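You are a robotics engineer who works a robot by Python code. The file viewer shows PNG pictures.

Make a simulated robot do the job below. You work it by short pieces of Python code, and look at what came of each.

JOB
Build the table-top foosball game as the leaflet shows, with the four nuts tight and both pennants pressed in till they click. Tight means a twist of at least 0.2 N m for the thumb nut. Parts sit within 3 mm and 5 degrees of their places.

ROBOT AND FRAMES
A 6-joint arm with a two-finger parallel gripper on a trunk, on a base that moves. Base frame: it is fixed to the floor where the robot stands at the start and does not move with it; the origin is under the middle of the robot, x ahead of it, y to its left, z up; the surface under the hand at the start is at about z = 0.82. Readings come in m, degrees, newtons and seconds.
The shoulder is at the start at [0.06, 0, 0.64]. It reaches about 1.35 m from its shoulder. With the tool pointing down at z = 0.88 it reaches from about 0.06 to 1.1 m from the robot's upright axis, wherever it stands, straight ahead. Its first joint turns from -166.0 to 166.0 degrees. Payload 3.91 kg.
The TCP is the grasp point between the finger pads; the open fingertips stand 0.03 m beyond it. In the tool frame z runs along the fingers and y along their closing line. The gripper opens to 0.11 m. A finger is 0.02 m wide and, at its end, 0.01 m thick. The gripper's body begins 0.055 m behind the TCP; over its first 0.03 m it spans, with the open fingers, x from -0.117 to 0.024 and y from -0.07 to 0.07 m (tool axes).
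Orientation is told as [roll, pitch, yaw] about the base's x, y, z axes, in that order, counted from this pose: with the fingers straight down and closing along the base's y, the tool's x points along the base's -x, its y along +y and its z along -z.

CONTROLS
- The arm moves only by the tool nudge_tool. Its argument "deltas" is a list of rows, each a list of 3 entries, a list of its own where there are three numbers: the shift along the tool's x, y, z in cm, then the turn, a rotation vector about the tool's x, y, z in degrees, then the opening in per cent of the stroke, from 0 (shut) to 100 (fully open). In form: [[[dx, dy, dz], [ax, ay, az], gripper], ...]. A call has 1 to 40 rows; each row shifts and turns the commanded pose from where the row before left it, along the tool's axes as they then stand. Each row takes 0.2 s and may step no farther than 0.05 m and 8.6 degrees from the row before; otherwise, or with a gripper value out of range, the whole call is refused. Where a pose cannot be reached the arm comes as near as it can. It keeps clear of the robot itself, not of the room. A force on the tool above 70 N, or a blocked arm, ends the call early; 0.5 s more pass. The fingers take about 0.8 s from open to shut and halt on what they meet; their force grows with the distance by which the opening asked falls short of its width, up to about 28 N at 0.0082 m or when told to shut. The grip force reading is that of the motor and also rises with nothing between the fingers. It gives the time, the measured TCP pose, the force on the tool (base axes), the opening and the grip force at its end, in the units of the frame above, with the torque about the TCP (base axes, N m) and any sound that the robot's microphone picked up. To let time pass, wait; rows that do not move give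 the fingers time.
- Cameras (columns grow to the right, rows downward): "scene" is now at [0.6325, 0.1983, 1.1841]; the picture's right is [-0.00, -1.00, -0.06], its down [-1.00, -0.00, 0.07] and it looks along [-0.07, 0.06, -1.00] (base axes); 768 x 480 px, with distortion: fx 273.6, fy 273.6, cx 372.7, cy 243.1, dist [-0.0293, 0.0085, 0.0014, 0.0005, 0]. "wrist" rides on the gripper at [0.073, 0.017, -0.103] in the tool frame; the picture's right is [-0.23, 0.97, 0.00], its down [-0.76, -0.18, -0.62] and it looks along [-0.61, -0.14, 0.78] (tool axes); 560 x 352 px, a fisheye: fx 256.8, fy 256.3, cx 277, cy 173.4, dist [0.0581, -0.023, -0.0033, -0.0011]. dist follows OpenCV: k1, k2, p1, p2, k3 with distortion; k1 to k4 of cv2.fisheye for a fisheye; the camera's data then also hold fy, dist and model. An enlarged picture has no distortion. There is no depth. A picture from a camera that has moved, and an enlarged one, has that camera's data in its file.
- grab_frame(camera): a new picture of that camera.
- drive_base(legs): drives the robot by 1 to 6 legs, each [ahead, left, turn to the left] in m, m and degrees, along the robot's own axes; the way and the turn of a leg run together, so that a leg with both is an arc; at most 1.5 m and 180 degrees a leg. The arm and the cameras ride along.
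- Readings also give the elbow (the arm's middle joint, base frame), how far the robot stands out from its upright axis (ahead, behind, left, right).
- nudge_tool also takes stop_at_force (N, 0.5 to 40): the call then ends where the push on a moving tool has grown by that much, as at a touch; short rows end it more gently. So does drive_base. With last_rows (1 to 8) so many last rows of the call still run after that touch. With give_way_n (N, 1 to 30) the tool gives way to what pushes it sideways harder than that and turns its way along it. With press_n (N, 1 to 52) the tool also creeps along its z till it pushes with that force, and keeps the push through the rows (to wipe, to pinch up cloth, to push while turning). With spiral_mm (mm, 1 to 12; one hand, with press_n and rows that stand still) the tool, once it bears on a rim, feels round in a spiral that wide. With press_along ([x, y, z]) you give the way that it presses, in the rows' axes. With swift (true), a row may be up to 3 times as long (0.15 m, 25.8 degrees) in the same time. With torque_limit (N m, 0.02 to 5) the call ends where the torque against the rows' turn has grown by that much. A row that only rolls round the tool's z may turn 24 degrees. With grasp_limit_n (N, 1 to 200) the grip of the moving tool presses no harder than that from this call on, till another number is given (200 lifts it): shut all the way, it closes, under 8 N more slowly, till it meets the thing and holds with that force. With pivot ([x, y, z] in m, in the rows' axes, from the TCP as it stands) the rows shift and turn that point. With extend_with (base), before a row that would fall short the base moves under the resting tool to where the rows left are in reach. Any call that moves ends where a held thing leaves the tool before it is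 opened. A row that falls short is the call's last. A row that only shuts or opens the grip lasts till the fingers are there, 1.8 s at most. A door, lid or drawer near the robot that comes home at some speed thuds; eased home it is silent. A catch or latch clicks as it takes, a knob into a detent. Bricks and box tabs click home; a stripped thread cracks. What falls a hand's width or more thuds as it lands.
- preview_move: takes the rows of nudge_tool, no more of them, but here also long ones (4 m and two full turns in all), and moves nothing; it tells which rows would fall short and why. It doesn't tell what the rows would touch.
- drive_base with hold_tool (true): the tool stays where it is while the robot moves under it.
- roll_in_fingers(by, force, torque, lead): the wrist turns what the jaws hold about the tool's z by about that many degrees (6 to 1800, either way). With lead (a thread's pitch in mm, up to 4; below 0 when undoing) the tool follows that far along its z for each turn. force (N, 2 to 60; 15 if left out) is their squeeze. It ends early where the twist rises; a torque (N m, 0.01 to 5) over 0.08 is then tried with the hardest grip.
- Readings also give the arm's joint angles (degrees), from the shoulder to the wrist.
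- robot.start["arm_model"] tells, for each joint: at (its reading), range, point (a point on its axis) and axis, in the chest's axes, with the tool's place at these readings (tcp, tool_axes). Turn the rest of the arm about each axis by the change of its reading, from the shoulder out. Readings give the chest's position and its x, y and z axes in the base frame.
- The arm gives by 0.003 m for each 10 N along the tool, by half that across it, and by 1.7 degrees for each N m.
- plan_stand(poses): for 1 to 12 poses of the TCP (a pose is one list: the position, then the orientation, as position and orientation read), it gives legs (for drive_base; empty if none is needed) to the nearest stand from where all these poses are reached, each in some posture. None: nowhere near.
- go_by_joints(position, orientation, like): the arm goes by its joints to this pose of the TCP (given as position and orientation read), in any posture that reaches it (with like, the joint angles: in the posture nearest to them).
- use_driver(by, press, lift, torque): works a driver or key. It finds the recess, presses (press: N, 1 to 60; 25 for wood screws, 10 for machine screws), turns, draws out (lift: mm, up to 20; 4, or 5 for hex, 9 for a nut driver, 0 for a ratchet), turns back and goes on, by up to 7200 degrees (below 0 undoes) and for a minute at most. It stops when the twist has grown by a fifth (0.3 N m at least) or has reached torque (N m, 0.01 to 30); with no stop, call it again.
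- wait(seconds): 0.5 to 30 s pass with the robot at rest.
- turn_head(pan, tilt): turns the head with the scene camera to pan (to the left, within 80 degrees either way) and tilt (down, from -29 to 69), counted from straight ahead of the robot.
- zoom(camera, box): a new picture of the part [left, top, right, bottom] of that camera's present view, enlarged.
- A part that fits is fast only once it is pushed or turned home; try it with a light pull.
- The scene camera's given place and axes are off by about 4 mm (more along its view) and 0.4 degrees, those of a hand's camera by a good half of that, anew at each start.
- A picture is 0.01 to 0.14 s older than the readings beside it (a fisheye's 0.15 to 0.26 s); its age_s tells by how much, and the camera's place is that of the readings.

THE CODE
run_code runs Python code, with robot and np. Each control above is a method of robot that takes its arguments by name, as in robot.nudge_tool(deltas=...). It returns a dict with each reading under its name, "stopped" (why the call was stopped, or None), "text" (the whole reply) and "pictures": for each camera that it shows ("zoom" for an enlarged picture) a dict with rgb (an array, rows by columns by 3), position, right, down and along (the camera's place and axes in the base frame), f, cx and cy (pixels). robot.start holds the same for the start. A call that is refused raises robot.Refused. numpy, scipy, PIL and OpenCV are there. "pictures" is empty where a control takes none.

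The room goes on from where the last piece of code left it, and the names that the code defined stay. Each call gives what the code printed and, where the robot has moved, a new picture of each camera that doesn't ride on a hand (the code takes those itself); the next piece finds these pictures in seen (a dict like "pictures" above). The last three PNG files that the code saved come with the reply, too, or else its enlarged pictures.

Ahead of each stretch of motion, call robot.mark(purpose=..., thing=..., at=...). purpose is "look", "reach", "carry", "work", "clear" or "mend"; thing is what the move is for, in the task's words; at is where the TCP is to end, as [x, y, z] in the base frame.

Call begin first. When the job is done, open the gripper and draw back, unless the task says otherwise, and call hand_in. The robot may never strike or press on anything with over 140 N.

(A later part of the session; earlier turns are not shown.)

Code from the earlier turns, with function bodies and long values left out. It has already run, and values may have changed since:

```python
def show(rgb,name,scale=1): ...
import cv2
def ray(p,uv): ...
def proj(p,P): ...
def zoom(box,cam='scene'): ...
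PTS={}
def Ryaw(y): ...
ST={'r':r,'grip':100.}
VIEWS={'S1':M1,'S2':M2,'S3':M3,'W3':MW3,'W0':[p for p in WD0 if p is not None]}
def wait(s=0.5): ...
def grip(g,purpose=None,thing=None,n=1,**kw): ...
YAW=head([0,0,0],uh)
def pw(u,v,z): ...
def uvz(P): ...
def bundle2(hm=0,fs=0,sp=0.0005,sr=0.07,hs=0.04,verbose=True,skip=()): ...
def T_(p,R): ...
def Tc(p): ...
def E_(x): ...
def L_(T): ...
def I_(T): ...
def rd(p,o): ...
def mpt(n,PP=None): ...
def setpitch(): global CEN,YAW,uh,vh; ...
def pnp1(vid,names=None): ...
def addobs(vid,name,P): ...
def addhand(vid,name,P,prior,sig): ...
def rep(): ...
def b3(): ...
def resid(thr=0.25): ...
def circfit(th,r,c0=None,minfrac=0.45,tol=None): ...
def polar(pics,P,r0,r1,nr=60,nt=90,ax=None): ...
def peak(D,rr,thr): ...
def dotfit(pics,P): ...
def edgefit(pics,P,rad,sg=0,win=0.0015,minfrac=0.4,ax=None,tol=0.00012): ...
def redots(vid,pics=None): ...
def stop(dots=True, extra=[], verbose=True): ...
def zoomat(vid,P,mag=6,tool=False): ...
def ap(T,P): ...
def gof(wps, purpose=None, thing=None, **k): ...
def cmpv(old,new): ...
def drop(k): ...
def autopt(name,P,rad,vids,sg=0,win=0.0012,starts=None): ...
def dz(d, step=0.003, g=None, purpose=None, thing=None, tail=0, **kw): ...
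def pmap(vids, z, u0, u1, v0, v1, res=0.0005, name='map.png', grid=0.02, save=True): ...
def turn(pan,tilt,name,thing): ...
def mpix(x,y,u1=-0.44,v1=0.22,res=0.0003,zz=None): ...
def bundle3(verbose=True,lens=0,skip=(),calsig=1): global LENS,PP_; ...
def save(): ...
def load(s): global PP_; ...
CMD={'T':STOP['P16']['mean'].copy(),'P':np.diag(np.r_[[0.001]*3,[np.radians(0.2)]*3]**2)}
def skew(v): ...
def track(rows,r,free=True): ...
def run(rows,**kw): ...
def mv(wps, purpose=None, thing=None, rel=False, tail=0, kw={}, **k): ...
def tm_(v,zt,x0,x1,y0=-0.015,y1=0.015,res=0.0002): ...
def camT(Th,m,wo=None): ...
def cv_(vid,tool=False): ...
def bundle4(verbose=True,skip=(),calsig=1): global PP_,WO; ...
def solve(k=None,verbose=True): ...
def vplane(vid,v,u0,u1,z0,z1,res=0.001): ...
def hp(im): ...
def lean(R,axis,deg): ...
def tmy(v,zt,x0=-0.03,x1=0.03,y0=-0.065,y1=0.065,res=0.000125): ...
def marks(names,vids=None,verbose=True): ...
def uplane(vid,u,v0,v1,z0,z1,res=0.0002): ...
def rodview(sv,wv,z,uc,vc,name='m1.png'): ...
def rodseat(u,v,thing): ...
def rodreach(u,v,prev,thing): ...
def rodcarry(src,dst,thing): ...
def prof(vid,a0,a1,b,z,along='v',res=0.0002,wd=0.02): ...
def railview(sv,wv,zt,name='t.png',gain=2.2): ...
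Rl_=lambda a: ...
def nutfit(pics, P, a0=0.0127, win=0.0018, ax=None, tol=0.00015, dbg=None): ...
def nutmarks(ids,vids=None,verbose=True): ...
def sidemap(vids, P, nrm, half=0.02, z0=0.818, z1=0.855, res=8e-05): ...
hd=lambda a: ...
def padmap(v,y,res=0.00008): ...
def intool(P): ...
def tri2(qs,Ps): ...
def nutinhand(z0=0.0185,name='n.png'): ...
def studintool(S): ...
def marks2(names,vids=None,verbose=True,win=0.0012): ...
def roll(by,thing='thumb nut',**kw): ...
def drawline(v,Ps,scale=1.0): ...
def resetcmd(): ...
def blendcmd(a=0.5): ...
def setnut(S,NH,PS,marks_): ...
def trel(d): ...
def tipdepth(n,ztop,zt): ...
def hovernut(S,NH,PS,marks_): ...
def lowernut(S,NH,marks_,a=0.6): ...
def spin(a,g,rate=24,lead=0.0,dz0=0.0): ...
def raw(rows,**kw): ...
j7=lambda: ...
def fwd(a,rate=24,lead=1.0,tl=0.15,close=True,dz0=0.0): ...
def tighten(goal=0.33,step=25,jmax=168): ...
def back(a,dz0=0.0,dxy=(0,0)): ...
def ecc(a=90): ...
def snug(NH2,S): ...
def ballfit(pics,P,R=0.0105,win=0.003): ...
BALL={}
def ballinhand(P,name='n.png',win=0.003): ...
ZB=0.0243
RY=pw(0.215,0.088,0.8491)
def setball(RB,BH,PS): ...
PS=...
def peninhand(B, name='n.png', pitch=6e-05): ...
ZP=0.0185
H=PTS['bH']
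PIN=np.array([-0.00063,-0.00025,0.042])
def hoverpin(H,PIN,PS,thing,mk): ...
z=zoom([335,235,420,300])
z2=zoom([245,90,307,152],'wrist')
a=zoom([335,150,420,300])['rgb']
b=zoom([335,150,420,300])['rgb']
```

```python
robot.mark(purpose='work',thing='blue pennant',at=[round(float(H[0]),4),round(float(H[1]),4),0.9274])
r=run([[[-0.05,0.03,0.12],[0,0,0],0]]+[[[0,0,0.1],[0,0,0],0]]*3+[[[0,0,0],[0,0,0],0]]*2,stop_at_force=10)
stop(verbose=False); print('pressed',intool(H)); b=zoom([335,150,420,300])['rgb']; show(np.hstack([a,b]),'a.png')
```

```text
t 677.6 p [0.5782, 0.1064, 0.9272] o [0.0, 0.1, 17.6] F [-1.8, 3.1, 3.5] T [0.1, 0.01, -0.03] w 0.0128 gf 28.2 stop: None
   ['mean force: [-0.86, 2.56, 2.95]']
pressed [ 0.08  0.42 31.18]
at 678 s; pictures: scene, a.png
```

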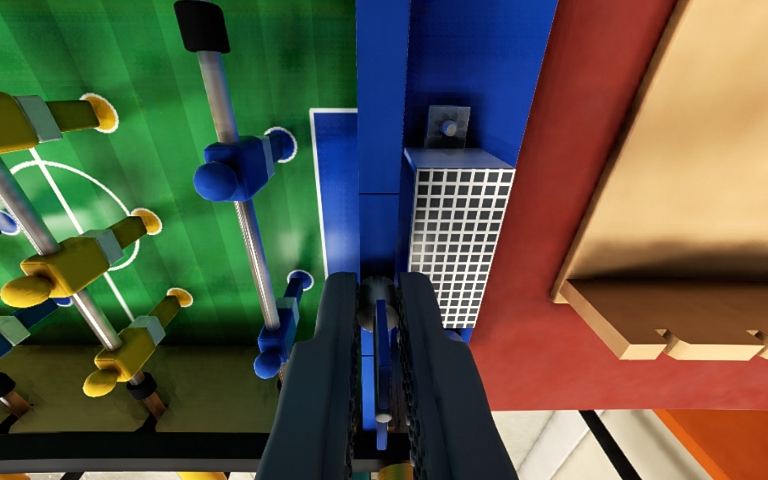

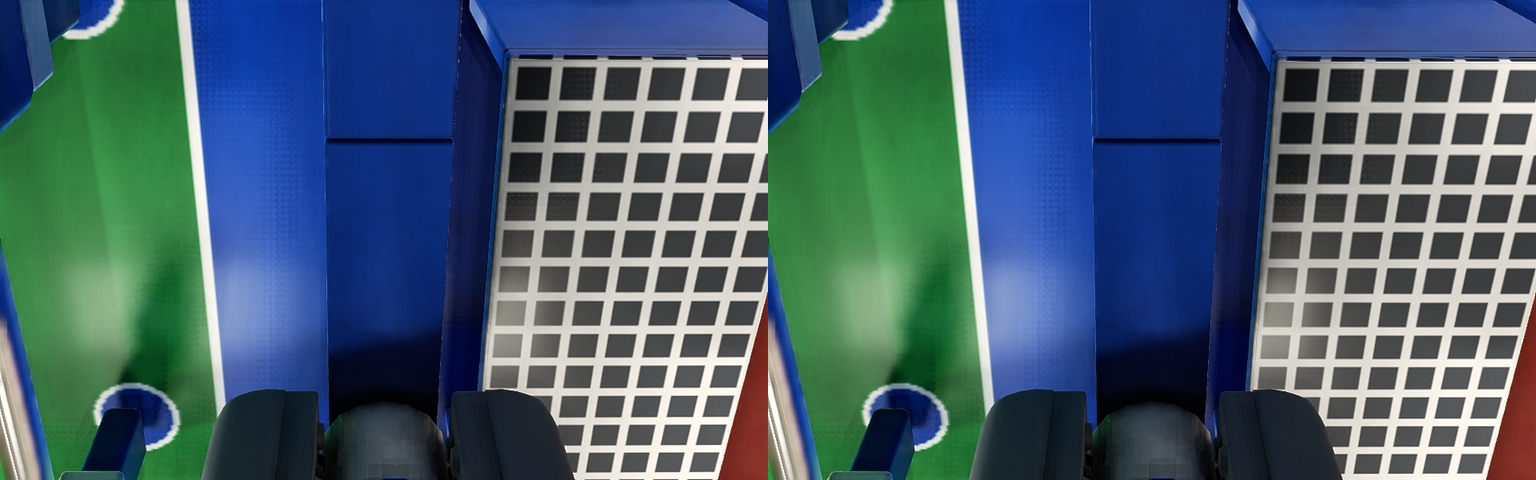

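```python
r=grip(25,'clear','blue pennant')
p0=CMD['T'][:3,3].copy(); P=BALL['ballA']; PS=173.0
r=mv([([p0[0],p0[1],0.998],YAW-90,25),(pw(0.12,-0.06,0.995),95,28),(pw(0.41,-0.10,0.970),PS-4,29),([P[0],P[1],0.935],PS,29),([P[0],P[1],0.895],PS,29)],'reach','ball',blend=0.014,w=8.4)
wait(); sv,wv=stop(dots=False); print(intool(P)); BH=ballinhand(intool(P)/1e3)
```

```text
t 678.6 p [0.5782, 0.1064, 0.927] o [0.0, 0.1, 17.7] F [-0.5, 0.4, 0.5] T [-0.01, 0.04, -0.05] w 0.0276 gf 0.0 stop: None
   ['mean force: [0.06, 0.21, -0.13]']
t 684.0 p [0.2999, 0.6563, 0.8958] o [-0.1, 0.0, 172.6] F [-0.4, -0.6, 0.0] T [-0.02, 0.03, -0.01] w 0.0307 gf 0.0 stop: None
   rows 24 err mm [5.  1.3 0.8] deg [ 0.1  -0.01 -0.4 ] uvz [ 0.4423 -0.0981  0.8958] j7 -102.5
t 684.5 p [0.2999, 0.6563, 0.8957] o [-0.1, 0.0, 172.6] F [0.5, -0.5, 0.0] T [-0.01, 0.01, 0.04] w 0.0307 gf 0.1 stop: None
   ['mean force: [-0.1, 0.14, -0.08]']
[-4.44  2.2  52.84]
   S121 [-3.45  2.85 52.25] 10.86 1.0
   W121 [-3.89  2.75 53.17] 10.94 1.0
   ball in hand [-3.44  2.84 52.26] [0.01, 0.01]
at 684 s; pictures: scene, n.png
```

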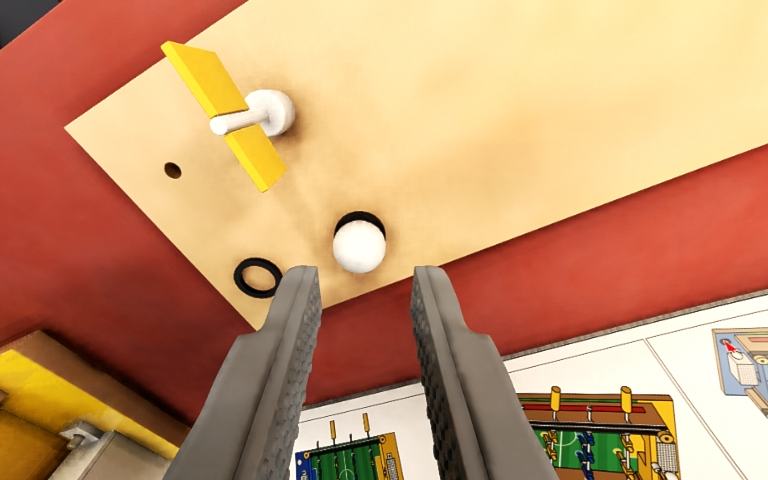

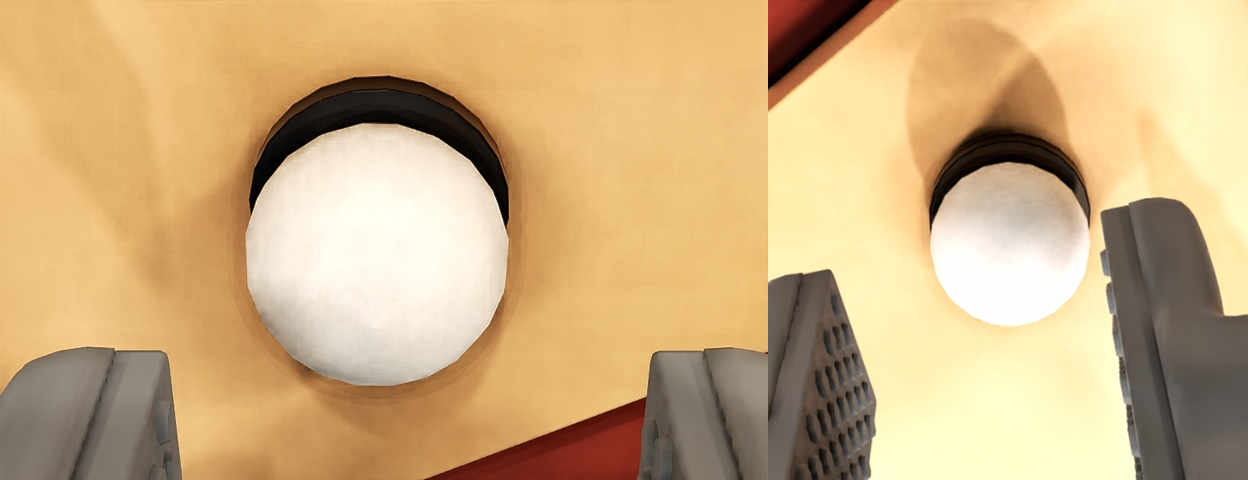

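```python
Pw=ap(ST['T'],BH); blendcmd(0.5)
r=mv([(Pw+[0,0,0.043],PS,29),(Pw+[0,0,ZB],PS,29)],'reach','ball',v=0.013,vend=0.006,blend=0.004)
wait(); sv,wv=stop(dots=False); BH=ballinhand(intool(Pw)/1e3)
```

```text
t 685.6 p [0.2943, 0.6524, 0.8697] o [-0.1, -0.1, 173.1] F [-0.2, 0.0, -0.1] T [-0.02, -0.01, -0.02] w 0.0307 gf 0.0 stop: None
   rows 4 err mm [-1.5 -1.8  1.8] deg [0.11 0.09 0.1 ] uvz [ 0.4403 -0.1046  0.8697] j7 -102.8
t 686.1 p [0.294, 0.6529, 0.8695] o [-0.1, -0.1, 173.1] F [-0.5, 0.7, 0.1] T [0.0, -0.03, -0.01] w 0.0307 gf 0.2 stop: None
   ['mean force: [0.1, -0.53, -0.05]']
   S122 [ 0.76 -1.04 25.75] 10.92 1.0
   W122 [ 0.48 -0.99 25.43] 10.89 0.98
   ball in hand [ 0.48 -1.02 25.43] [0.03, 0.03]
at 686 s; pictures: scene, n.png
```

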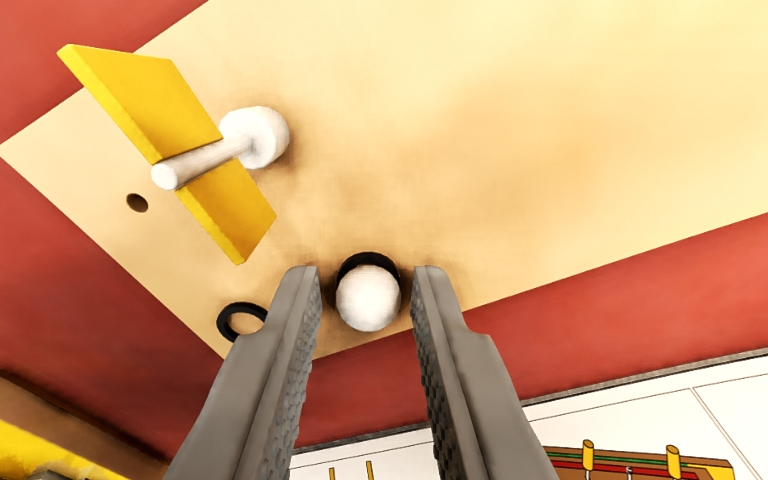

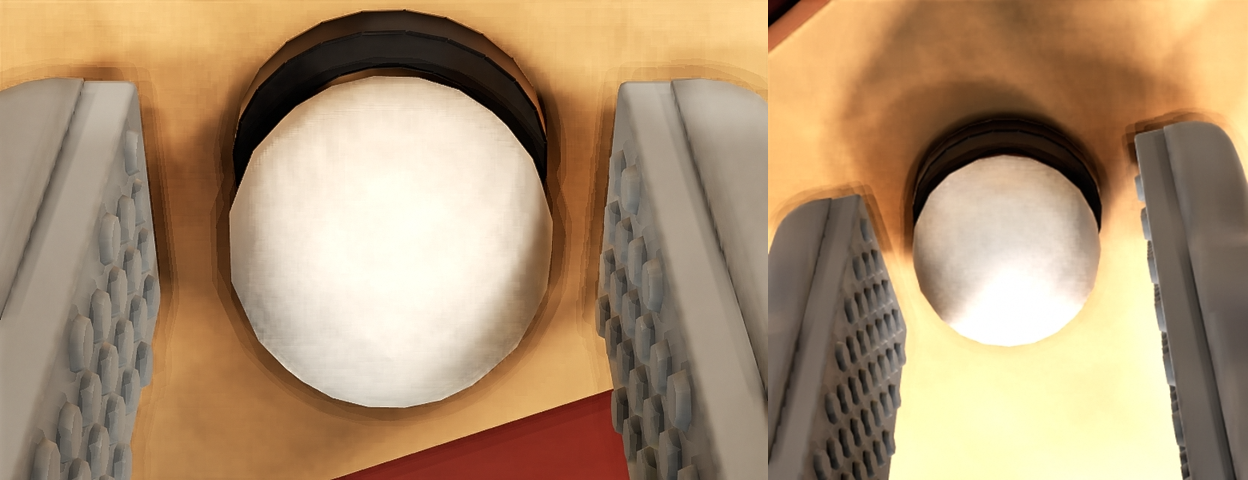

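```python
print(ST['r']['stands out'],ST['r']['position'])
robot.mark(purpose='reach',thing='ball',at=(Pw+[0,0,ZB]).round(4).tolist())
r=run([[[0.03,-0.07,0.12],[0,0,0],25],[[0,0,0],[0,0,0],24],[[0,0,0],[0,0,0],0]],grasp_limit_n=12)
wait(); sv,wv=stop(dots=False); BH=ballinhand(np.array([0,0,0.024]))
if BH is not None and 0.018<r['grip_width']<0.023 and BH[2]<0.0258:
    p0=CMD['T'][:3,3].copy(); PS=178.0
    r=mv([([p0[0],p0[1],0.925],173,0),(pw(0.38,-0.095,0.975),175,0),(pw(0.205,-0.03,0.975),PS,0),(pw(0.208,0.075,0.975),PS,0),([RY[0],RY[1],0.957],PS,0)],'carry','ball',blend=0.018,vend=0.012)
    wait(); sv,wv=stop(verbose=False); marks2(['yH']); print(intool(RY)); BH=ballinhand(BH); show(VIEWS[wv][0]['rgb'],'b.png',2); print(ST['r']['stands out'],ST['r']['position'])
```

```text
[0.392, 0.305, 0.715, 0.305] [0.294, 0.6529, 0.8695]
t 687.1 p [0.2957, 0.6541, 0.8676] o [0.0, -0.2, 173.1] F [-0.4, 0.2, 0.6] T [-0.01, -0.01, -0.01] w 0.0207 gf 10.9 stop: None
   ['mean force: [-0.19, -0.31, -0.27]']
t 687.6 p [0.2957, 0.6543, 0.8676] o [0.1, -0.2, 173.2] F [0.5, 0.2, 1.6] T [0.0, -0.01, 0.01] w 0.0207 gf 10.0 stop: None
   ['mean force: [0.11, -0.21, 0.79]']
   S123 [-0.19 -0.2  24.17] 10.84 0.94
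   W123 [ 0.17 -0.13 24.08] 10.86 0.82
   ball in hand [-0.   -0.18 24.39] [0.01, 0.01]
t 690.8 p [0.5465, 0.4937, 0.9571] o [-0.2, 0.2, 177.6] F [0.6, -0.5, 0.6] T [0.0, 0.0, 0.03] w 0.0207 gf 10.1 stop: None
   rows 13 err mm [ 0.  -2.9  0.1] deg [ 0.19 -0.21 -0.4 ] uvz [0.2122 0.0871 0.9571] j7 -132.1
t 691.3 p [0.5467, 0.4938, 0.9569] o [-0.2, 0.2, 177.6] F [0.0, 0.1, 0.4] T [-0.01, 0.0, 0.01] w 0.0207 gf 10.5 stop: None
   ['mean force: [-0.17, -0.31, -0.23]']
P124 located on [('S:B3b', 0.12), ('W:Y2a', 0.23), ('W:Y2b', 0.08), ('W:B3c', 0.03), ('W:Y3c', 0.09), ('S:yH', 0.13), ('W:yH', 0.12)]
   true-mean [-1.46  0.5   0.09] eul mean [-1.2000e-01  1.2000e-01  1.7765e+02] true [-1.900e-01  1.400e-01  1.778e+02] uvz [0.2133 0.0856 0.9576]
[  1.37  -2.02 108.55]
   S124 [ 2.000e-02 -1.700e-01  2.437e+01] 10.9 0.84
   W124 [ 0.03 -0.21 24.4 ] 10.87 0.86
   ball in hand [ 0.03 -0.19 24.39] [0.02, 0.02]
[0.645, 0.305, 0.557, 0.305] [0.5467, 0.4938, 0.9569]
at 691 s; pictures: scene, n.png, b.png
```

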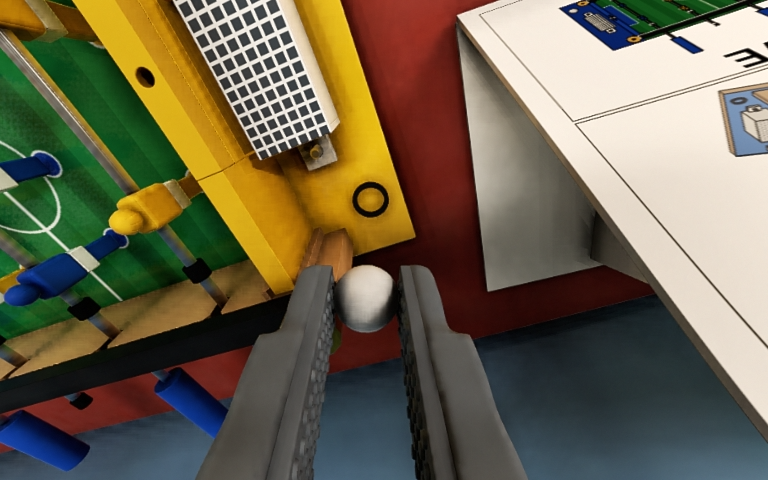

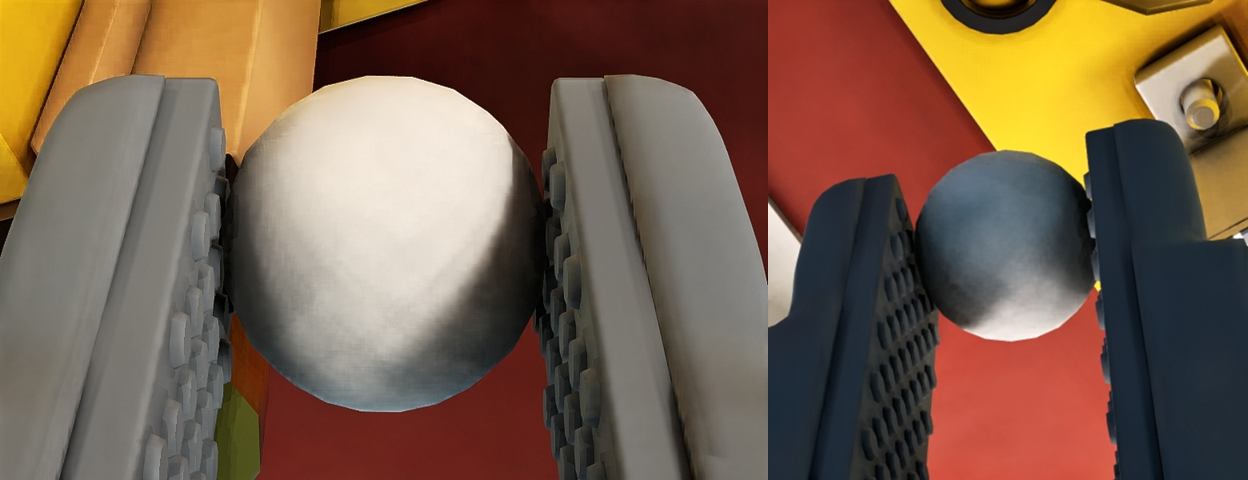

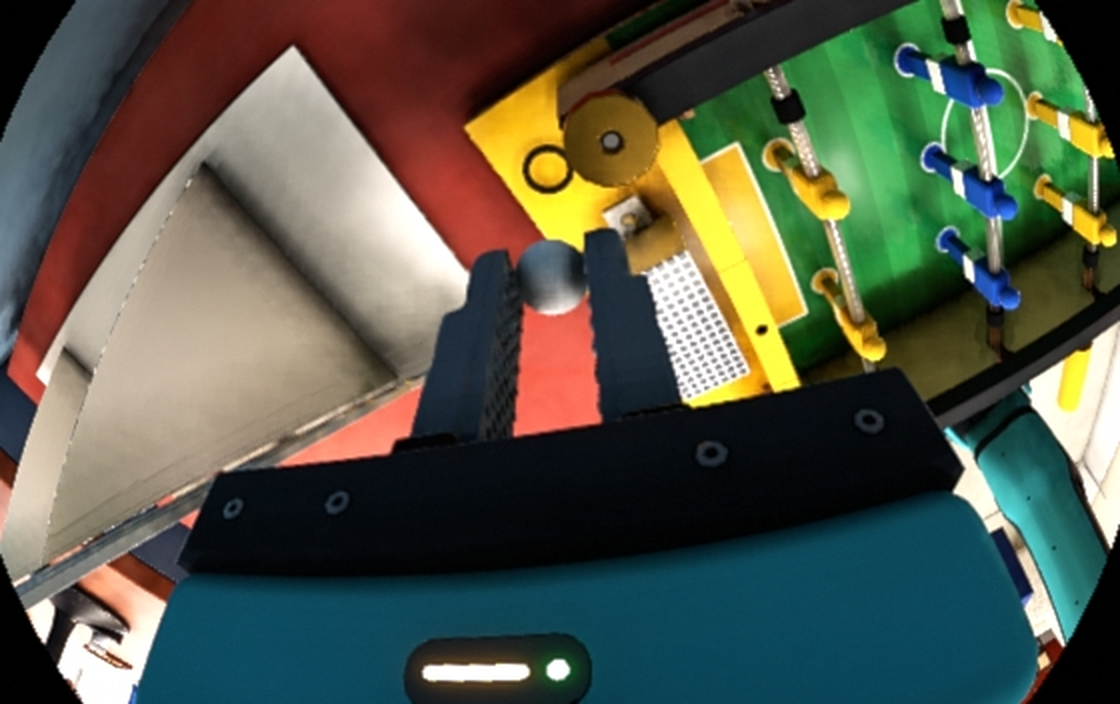

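```python
def edgeplane(v,px):
    q=cv_(v)[0];d=[ray(q,np.array(p,float))[0] for p in px];n=np.cross(d[0],d[1]);n/=np.linalg.norm(n);return n,n@q['position']
show(VIEWS[sv][0]['rgb'],'a.png',2)
E=[pw(0.29-0.057*(0.002+0.15*t),0.015+0.15*t,0.82+0.264*t) for t in np.linspace(0,0.7,15)]
im=cv2.resize(VIEWS[sv][0]['rgb'],None,fx=2,fy=2); q=cv_(sv)[0]
for P_ in E:
    uv=proj(q,P_)[0]*2
    if (P_-q['position'])@q['along']>0 and np.all(abs(uv)<3000): cv2.circle(im,(int(uv[0]),int(uv[1])),3,(255,0,255),-1)
im2=cv2.resize(VIEWS[wv][0]['rgb'],None,fx=2,fy=2); q=cv_(wv)[0]
for P_ in E:
    uv=proj(q,P_)[0]*2
    if np.all(abs(uv)<3000): cv2.circle(im2,(int(uv[0]),int(uv[1])),3,(255,0,255),-1)
show(im,'a.png'); show(im2,'b.png')
```

```text
at 691 s; pictures: a.png, b.png
```

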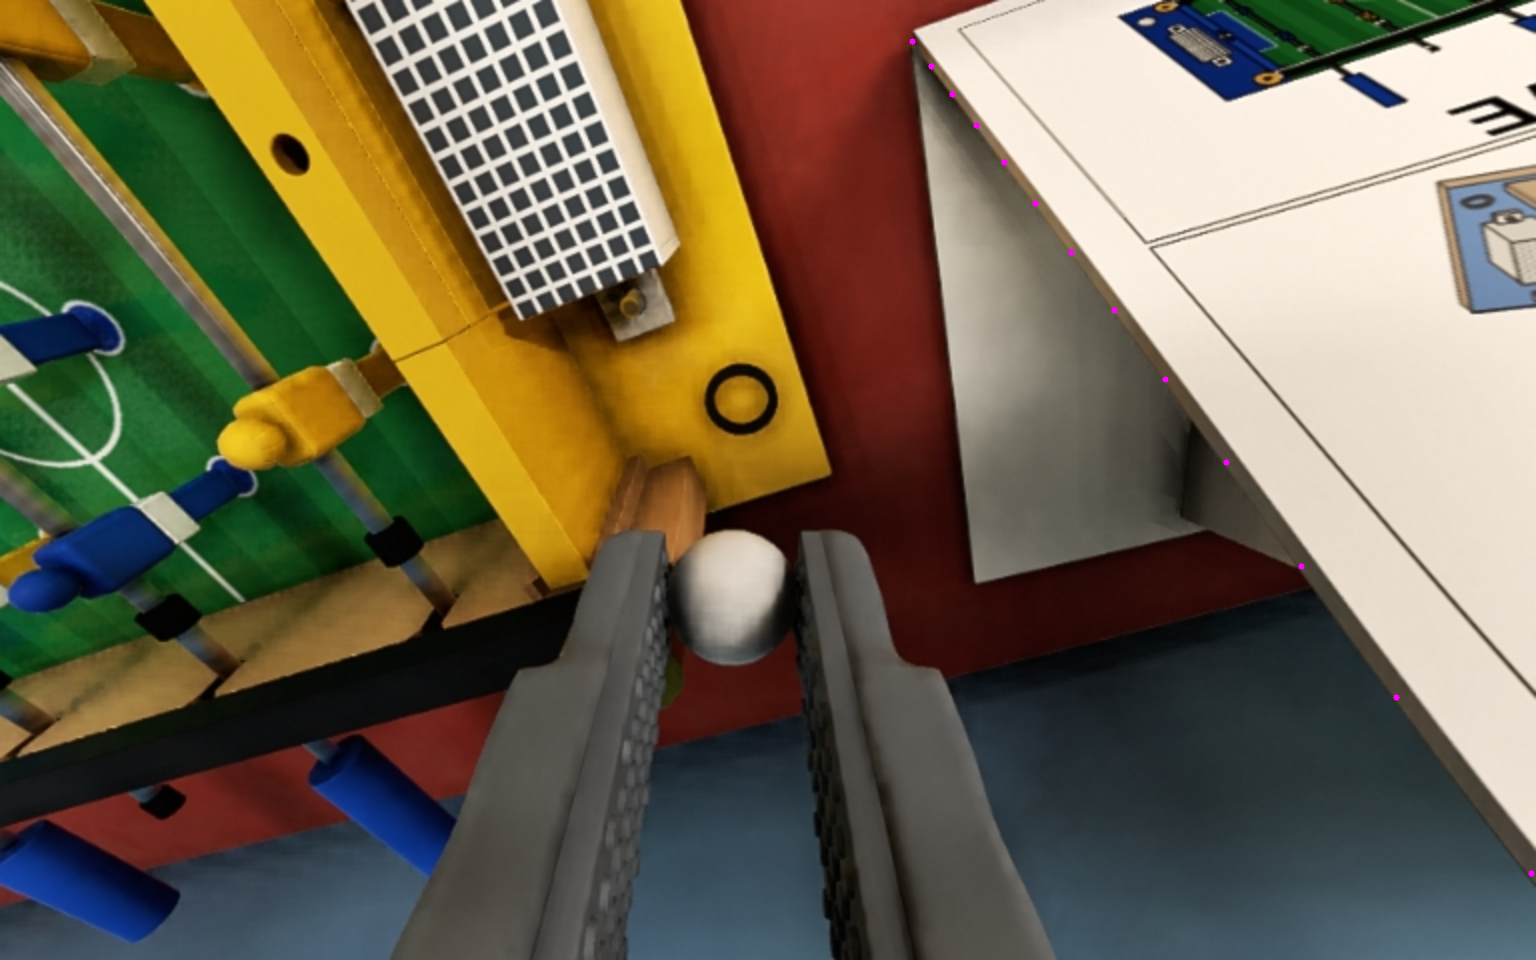

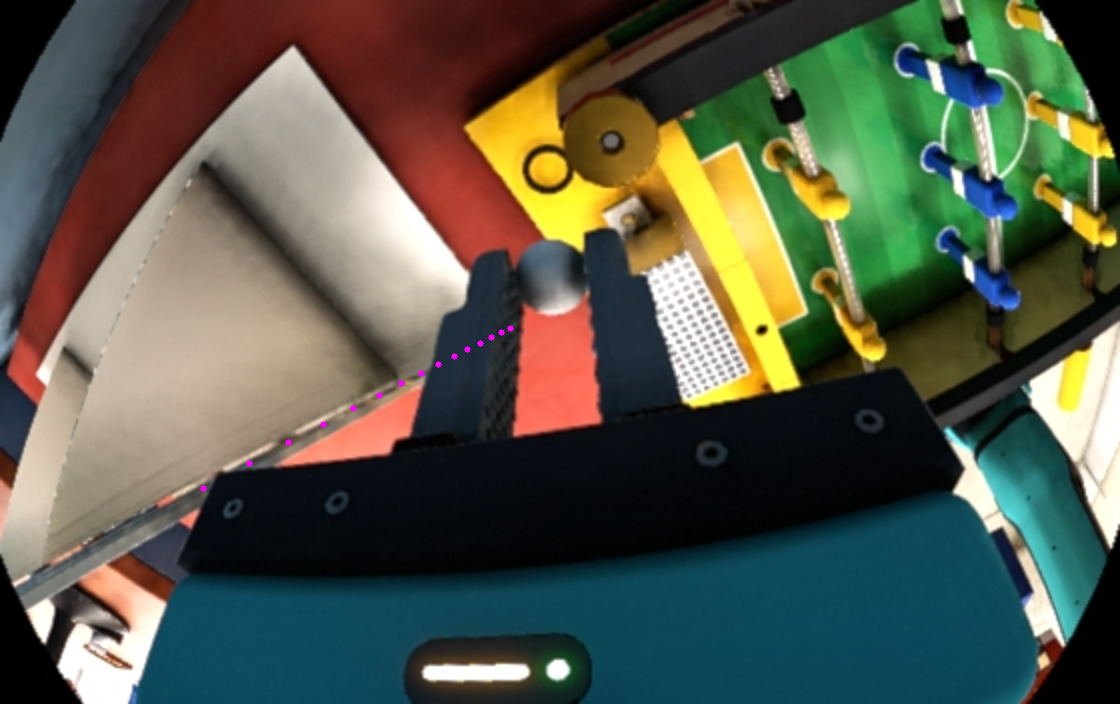

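```python
blendcmd(0.5); off=Ryaw(PS)@np.array([BH[0],BH[1],0]); TG=RY-off+[0,0,BH[2]]
r=mv([(TG+[0,0,0.07],PS,0),(TG+[0,0,0.011],PS,0)],'carry','ball',v=0.02,vend=0.008,blend=0.005,kw=dict(stop_at_force=3))
wait(); sv,wv=stop(verbose=False,dots=False)
Pr=RY-[0,0,0.008]; qs=[];Ps=[]
for v in(sv,wv):
    zoomat(v,Pr); f=edgefit(cv_(v)[-1:],Pr,0.0114,0,0.0018,0.25)
    if f: print('  ring',v,np.round((f[0]-Pr)*1e3,2),round(f[1]*1e3,2),round(f[2],2)); qs.append(cv_(v)[0]); Ps.append(f[0])
if len(qs)==2: X,e=tri2(qs,Ps); print('ring in tool',intool(X+[0,0,0.008]),e)
print(intool(RY),np.round(BH*1e3,2)); show(np.hstack([cv2.resize(VIEWS[sv][-1]['rgb'],(896,560)),VIEWS[wv][-1]['rgb']]),'a.png'); show(VIEWS[wv][0]['rgb'],'b.png',2)
```

```text
t 694.8 p [0.544, 0.4975, 0.885] o [-0.2, 0.2, 177.6] F [-0.3, -0.6, -0.9] T [0.0, 0.01, 0.03] w 0.0207 gf 10.4 stop: None
   rows 6 err mm [-2.4  1.1  0.5] deg [ 0.19 -0.21 -0.4 ] uvz [0.2166 0.0859 0.885 ] j7 -131.9
t 695.3 p [0.5441, 0.4974, 0.8848] o [-0.2, 0.2, 177.6] F [0.1, -0.4, -0.1] T [0.0, 0.01, 0.04] w 0.0207 gf 9.8 stop: None
   ['mean force: [0.08, -0.01, -0.51]']
  ring S125 [-1.43  0.23  0.  ] 10.89 0.49
  ring W125 [0.69 0.01 0.  ] 11.45 0.53
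ring in tool [ 1.11  0.68 37.89] [0.06, 0.06]
[ 1.3   0.86 36.07] [ 0.03 -0.19 24.39]
at 695 s; pictures: scene, a.png, b.png
```

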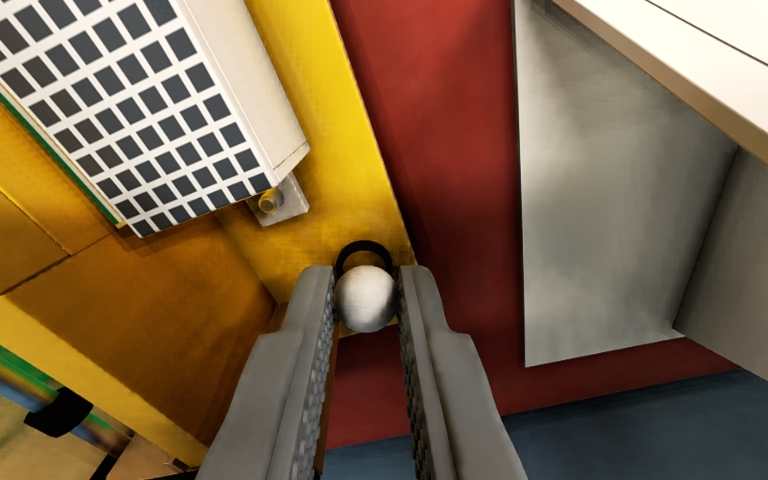

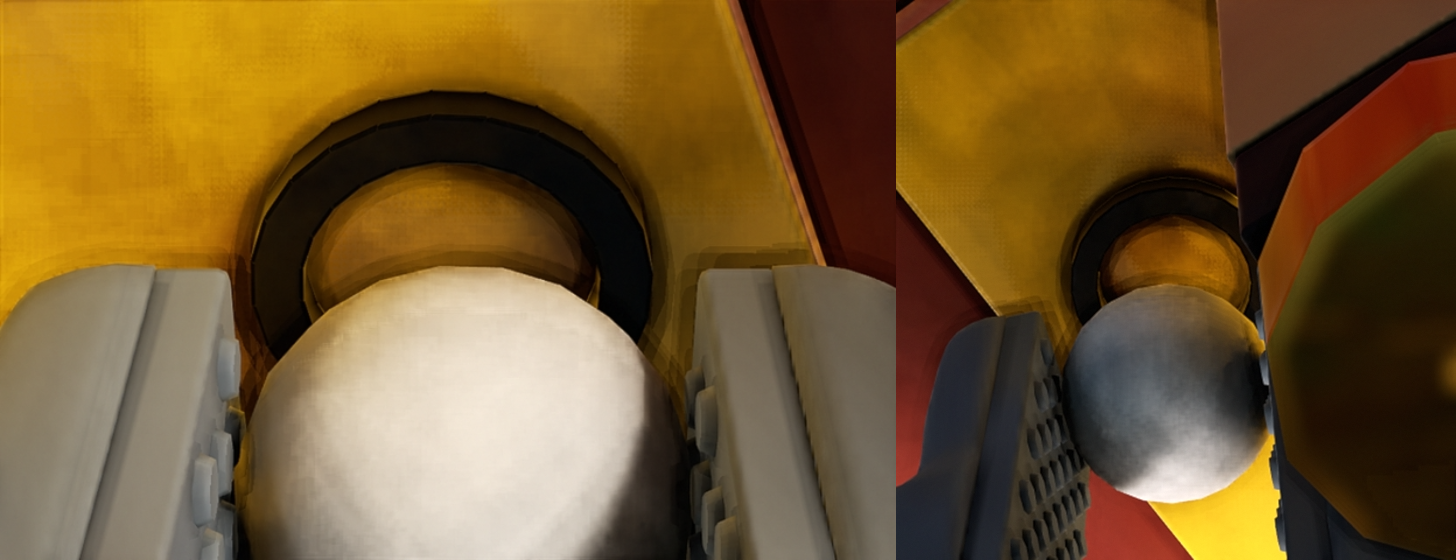

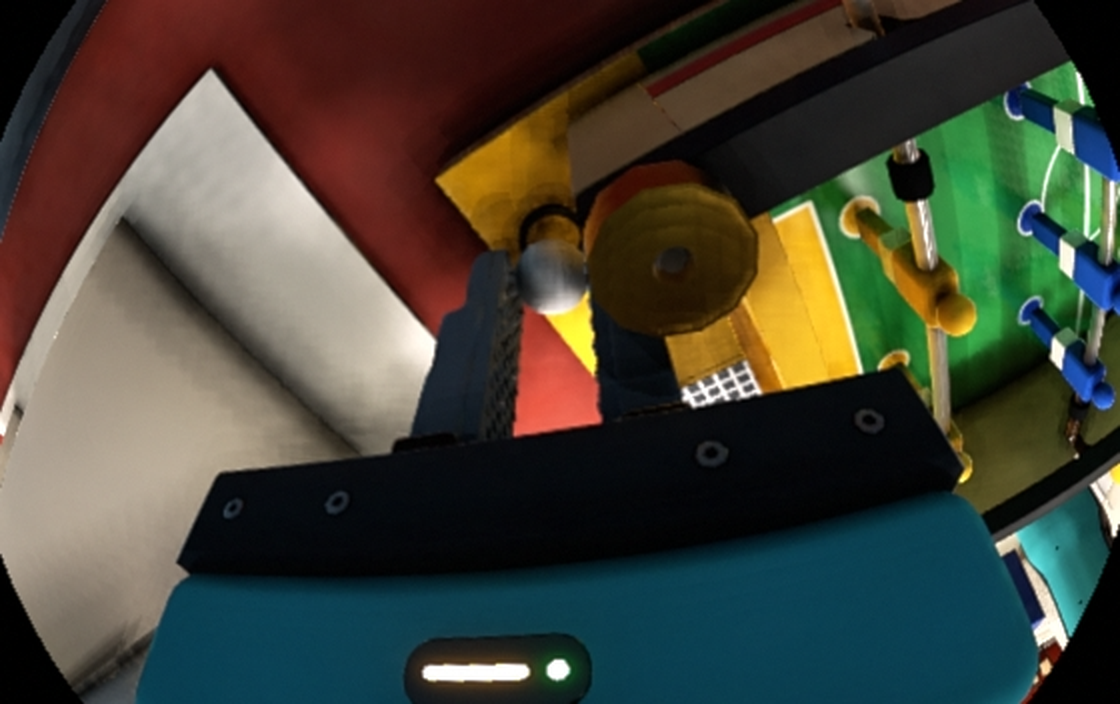

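```python
robot.mark(purpose='carry',thing='ball',at=TG.round(4).tolist())
r=run([[[0.08,0.065,0.3],[0,0,0],0]]+[[[0,0,d],[0,0,0],0] for d in (0.3,0.2,0.15,0.1,0.08,0.07,0.06,0.06)],stop_at_force=2.5)
wait(); sv,wv=stop(verbose=False,dots=False); BH2=ballinhand(BH); print('ball',uvz(ap(ST['T'],BH2 if BH2 is not None else BH)))
```

```text
t 697.6 p [0.5471, 0.4962, 0.873] o [-0.2, 0.2, 177.6] F [-0.2, 0.3, 0.2] T [0.02, 0.0, 0.0] w 0.0207 gf 10.1 stop: stopped in row 9: the force on the tool changed by as much as was asked; the commanded pose now lies on the row's line, as far along as the tool got
   ["stopped in row 9: the force on the tool changed by as much as was asked; the commanded pose now lies on the row's line, as far along as the tool got"]
t 698.2 p [0.5469, 0.4961, 0.8729] o [-0.2, 0.2, 177.6] F [0.3, -0.7, 0.2] T [0.01, -0.01, 0.0] w 0.0207 gf 9.9 stop: None
   ['mean force: [-0.16, -0.18, -0.28]']
   S126 [ 0.03 -0.2  24.39] 10.89 0.84
   W126 [ 0.04 -0.16 24.4 ] 10.9 0.76
   ball in hand [ 0.04 -0.18 24.41] [0.02, 0.02]
ball [0.2142 0.089  0.8489]
at 698 s; pictures: scene, n.png
```

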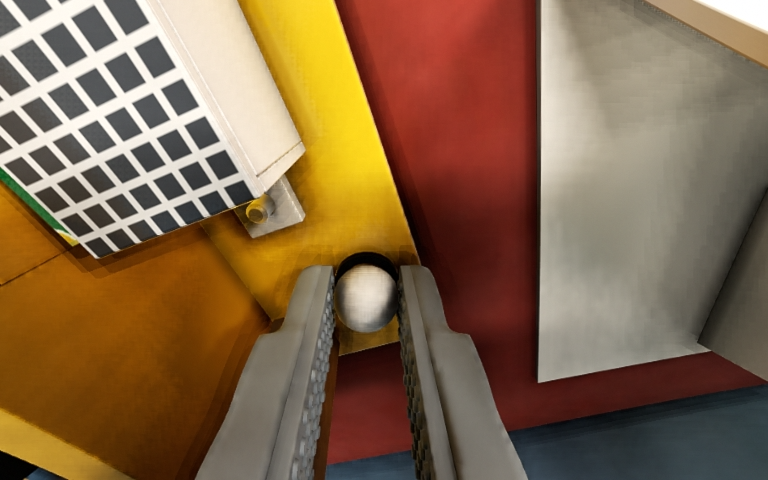

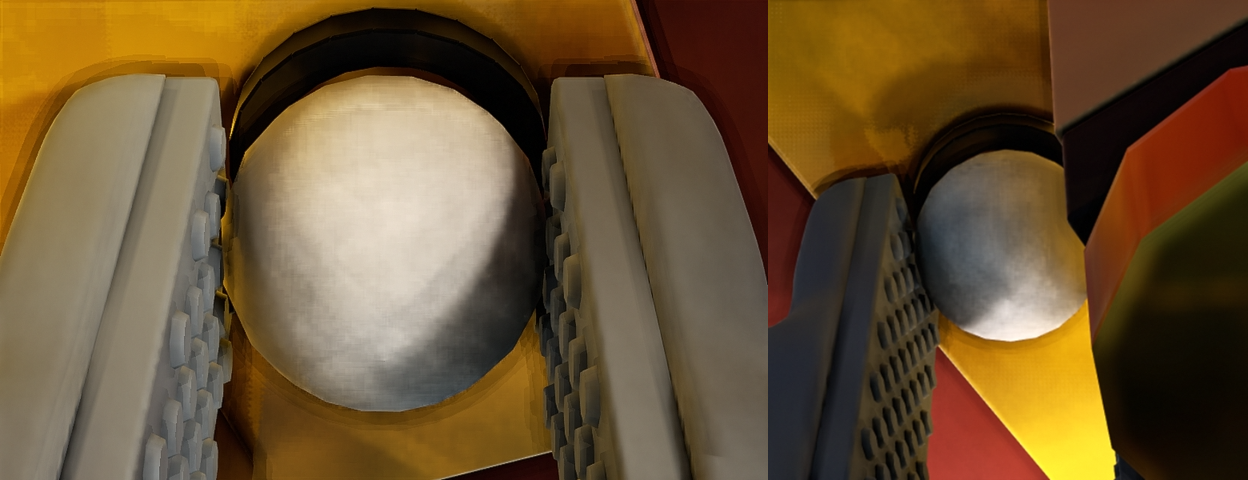

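```python
r=grip(26,'clear','ball')
sv,wv=stop(verbose=False,dots=False); BH2=ballinhand(BH,'a.png')
if BH2 is not None and np.linalg.norm(BH2-BH)<0.003:
    p0=CMD['T'][:3,3].copy(); PY=pw(0.4371,-0.1612,0.8455); PS=YAW+90
    r=mv([([p0[0],p0[1],0.972],178,26),(pw(0.21,-0.03,0.975),182,25),(pw(0.39,-0.15,0.970),PS-2,24),([PY[0],PY[1],0.945],PS,24),([PY[0],PY[1],0.914],PS,24)],'reach','yellow pennant',blend=0.012,acc=0.012,kw=dict(grasp_limit_n=200))
    wait(); sv,wv=stop(dots=False); print(intool(PY)); o=peninhand(intool(PY)/1e3)
```

```text
t 699.0 p [0.5467, 0.496, 0.8729] o [-0.1, 0.1, 178.0] F [0.2, 0.7, 0.0] T [0.01, 0.03, -0.03] w 0.0307 gf 0.0 stop: None
   ['mean force: [0.07, 0.01, 0.29]']
   S127 [ 0.2  -0.37 24.25] 10.86 1.0
   W127 [ 0.14 -0.35 24.43] 10.91 0.79
   ball in hand [ 0.22 -0.35 24.28] [0.02, 0.02]
t 702.6 p [0.2405, 0.6325, 0.9146] o [-0.1, 0.1, -162.5] F [-0.5, -0.3, -0.2] T [0.04, 0.03, 0.01] w 0.0269 gf 0.1 stop: None
   rows 15 err mm [-0.9  0.4  0.6] deg [ 0.13 -0.07 -0.27] uvz [ 0.4378 -0.1619  0.9146] j7 -123.4
t 703.1 p [0.2406, 0.633, 0.9146] o [-0.2, 0.1, -162.5] F [0.5, -0.2, -0.4] T [0.03, 0.02, 0.02] w 0.0269 gf 0.0 stop: None
   ['mean force: [0.0, 0.03, 0.27]']
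[-0.36  0.96 69.23]
   top S128 [ 0.13  1.14 39.23] 1.91 0.84
   top W128 [-0.45  1.07 39.23] 1.83 0.93
   top in tool [-0.2   1.13 38.76] [0.0, 0.0]
   base S128 [-0.16  1.19 69.23] 6.9 0.74
   base W128 [-0.23  1.06 69.23] 6.8 0.72
   base in tool [-0.2   1.13 69.15] [0.06, 0.06]
at 703 s; pictures: scene, a.png, n.png
```

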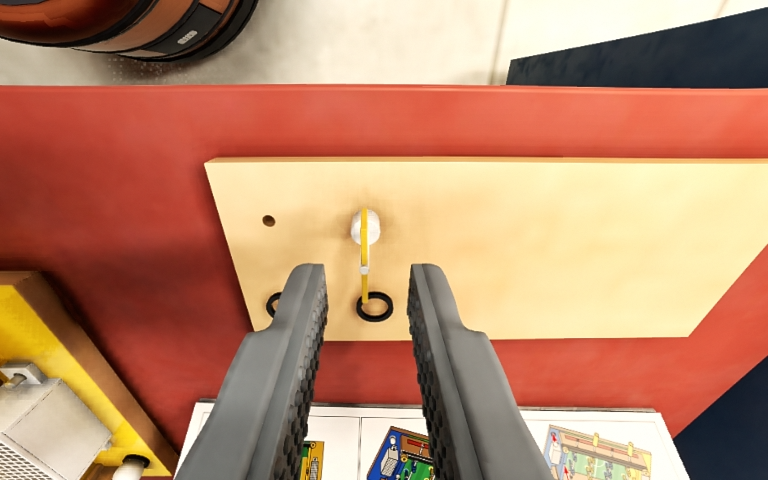

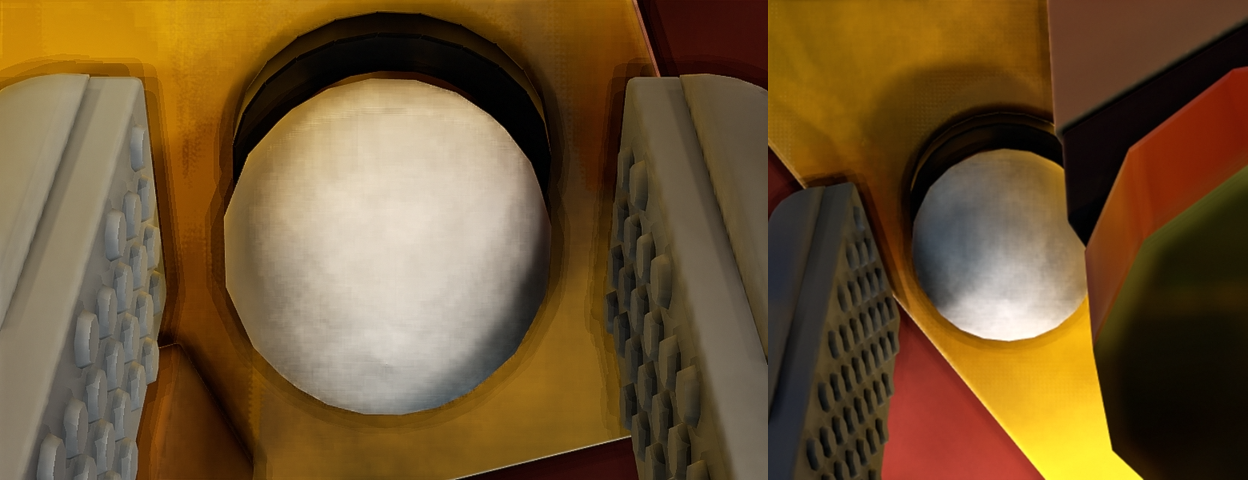

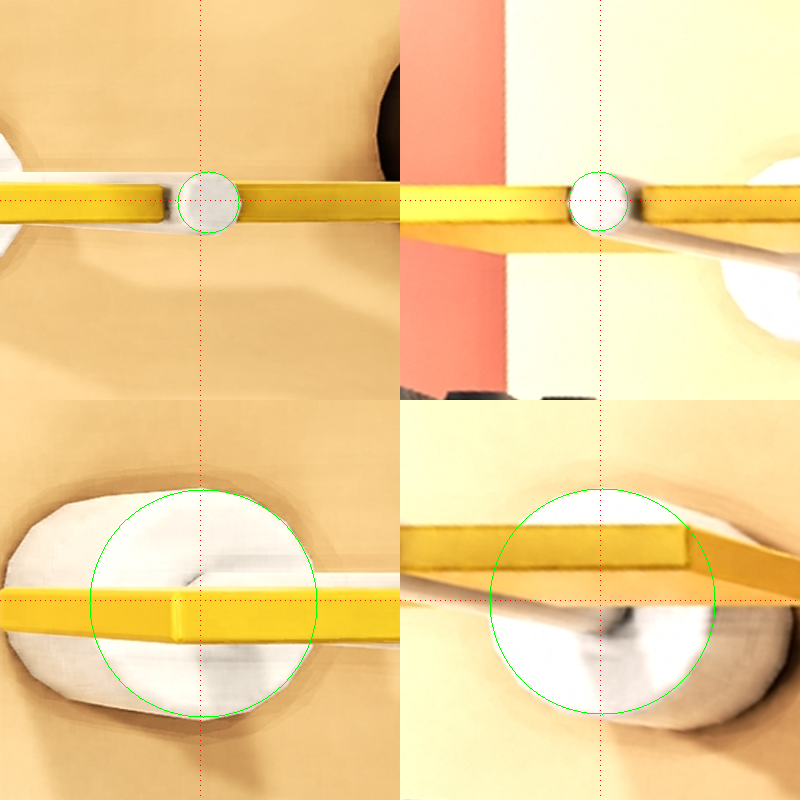

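```python
PY=ap(ST['T'],o['base']); blendcmd(0.4)
r=mv([(PY+[0,0,0.058],PS,23),(PY+[0,0,ZP],PS,20)],'reach','yellow pennant',v=0.016,vend=0.006,blend=0.004)
wait(); sv,wv=stop(dots=False); print(intool(PY)); o=peninhand(intool(PY)/1e3)
```

```text
t 704.7 p [0.2418, 0.6304, 0.8625] o [-0.1, -0.1, -162.4] F [-0.2, 0.3, -0.7] T [-0.01, 0.0, -0.01] w 0.022 gf 0.0 stop: None
   rows 5 err mm [ 0.2 -1.6 -1.6] deg [ 0.06  0.13 -0.17] uvz [ 0.4354 -0.1613  0.8625] j7 -123.7
t 705.2 p [0.2418, 0.6304, 0.8624] o [0.0, -0.1, -162.4] F [-0.4, -0.7, -0.3] T [0.02, 0.02, -0.01] w 0.022 gf 0.0 stop: None
   ['mean force: [-0.39, 0.32, -0.3]']
[-1.07 -1.11 17.35]
   top S129 [ -2.37  -0.8  -12.65] 1.96 0.69
   top W129 [ -1.3   -0.64 -12.65] 1.89 0.77
   top in tool [ -1.65  -0.76 -12.24] [0.04, 0.04]
   base S129 [-2.01 -0.8  17.35] 6.87 0.73
   base W129 [-1.05 -0.66 17.35] 6.88 0.64
   base in tool [-1.43 -0.78 17.97] [0.02, 0.02]
at 705 s; pictures: scene, n.png
```

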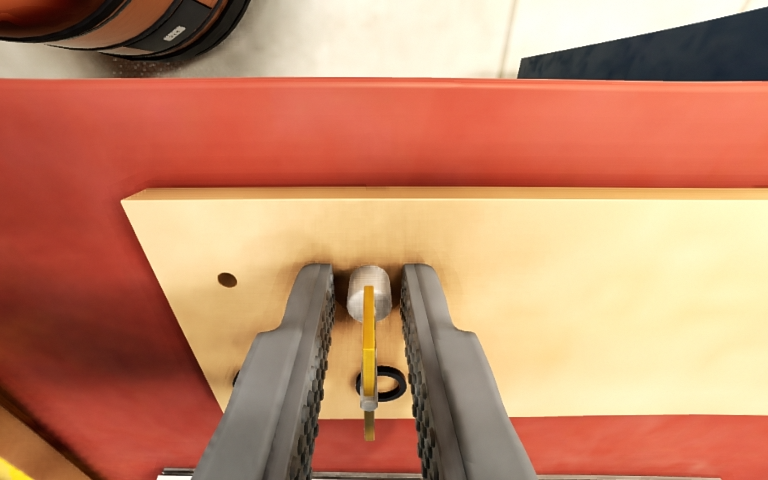

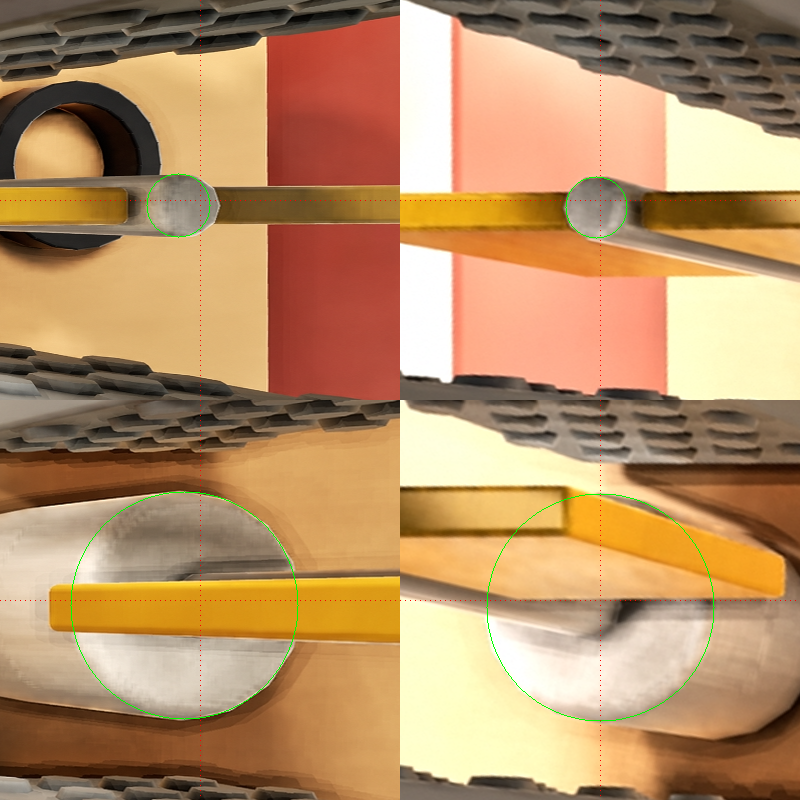

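```python
robot.mark(purpose='reach',thing='yellow pennant',at=(PY+[0,0,ZP]).round(4).tolist())
r=run([[[-0.08,-0.045,-0.02],[0,0,0],16.5],[[0,0,0],[0,0,0],16.5],[[0,0,0],[0,0,0],0]])
sv,wv=stop(dots=False); o=peninhand(np.array([-0.0006,-0.0002,0.018]),'a.png')
H=PTS['yH']; p0=CMD['T'][:3,3].copy()
if 0.011<r['grip_width']<0.015:
    r=mv([([p0[0],p0[1],0.925],PS,0),(pw(0.38,-0.145,0.985),PS,0),(pw(0.185,-0.015,0.985),PS,0),([H[0],H[1],0.973],PS,0),([H[0],H[1],0.957],PS,0)],'carry','yellow pennant',blend=0.014,acc=0.012)
    wait(); sv,wv=stop(verbose=False); marks2(['yH']); print(intool(H)); o=peninhand(np.array([-0.0005,-0.0003,0.018]))
    z=zoom([305,195,433,290]); z2=zoom([230,70,323,163],'wrist'); show(np.hstack([cv2.resize(z['rgb'],(755,560)),z2['rgb']]),'b.png')
```

```text
t 706.4 p [0.2425, 0.6315, 0.8634] o [0.0, -0.2, -162.4] F [0.7, 0.4, 0.2] T [-0.03, 0.01, -0.04] w 0.0125 gf 27.6 stop: None
   ['mean force: [0.12, 0.2, -0.12]']
   top S130 [ -0.98   0.14 -12.  ] 1.88 0.81
   top W130 [ -2.     0.22 -12.  ] 1.93 0.78
   top in tool [ -1.68   0.21 -12.38] [0.09, 0.09]
   base S130 [-1.63 -0.16 18.  ] 6.9 0.59
t 709.5 p [0.4783, 0.4227, 0.9557] o [0.2, -0.3, -162.4] F [-0.1, 0.1, -0.5] T [-0.05, 0.01, -0.02] w 0.0125 gf 28.3 stop: None
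   rows 13 err mm [ 0.4 -0.1 -1.3] deg [-0.28  0.23 -0.17] uvz [1.654e-01 5.000e-04 9.557e-01] j7 -152.2
t 710.0 p [0.4784, 0.4228, 0.9556] o [0.1, -0.3, -162.4] F [-0.3, -0.2, 0.7] T [0.02, 0.01, 0.02] w 0.0125 gf 28.4 stop: None
   ['mean force: [0.26, -0.18, -0.2]']
P131 located on [('S:Y2a', 0.04), ('S:B3a', 0.06), ('S:Y3a', 0.06), ('W:B3c', 0.25), ('S:yH', 0.14), ('W:yH', 0.07)]
   true-mean [-1.26  0.02 -0.18] eul mean [ 1.5000e-01 -2.4000e-01 -1.6236e+02] true [ 1.3000e-01 -2.6000e-01 -1.6227e+02] uvz [ 1.655e-01 -2.000e-04  9.556e-01]
[ 0.62 -0.28 59.34]
   top S131 [ -0.97   0.07 -12.  ] 1.96 0.64
   top W131 [ -1.93   0.1  -12.  ] 1.93 0.8
   top in tool [ -1.63   0.11 -12.36] [0.06, 0.06]
   base S131 [-1.57 -0.17 18.  ] 6.9 0.48
   base W131 [-1.88 -1.99 18.  ] 7.27 0.42
   base in tool [-1.71 -1.05 17.66] [0.89, 0.89]
at 710 s; pictures: scene, a.png, n.png, b.png
```

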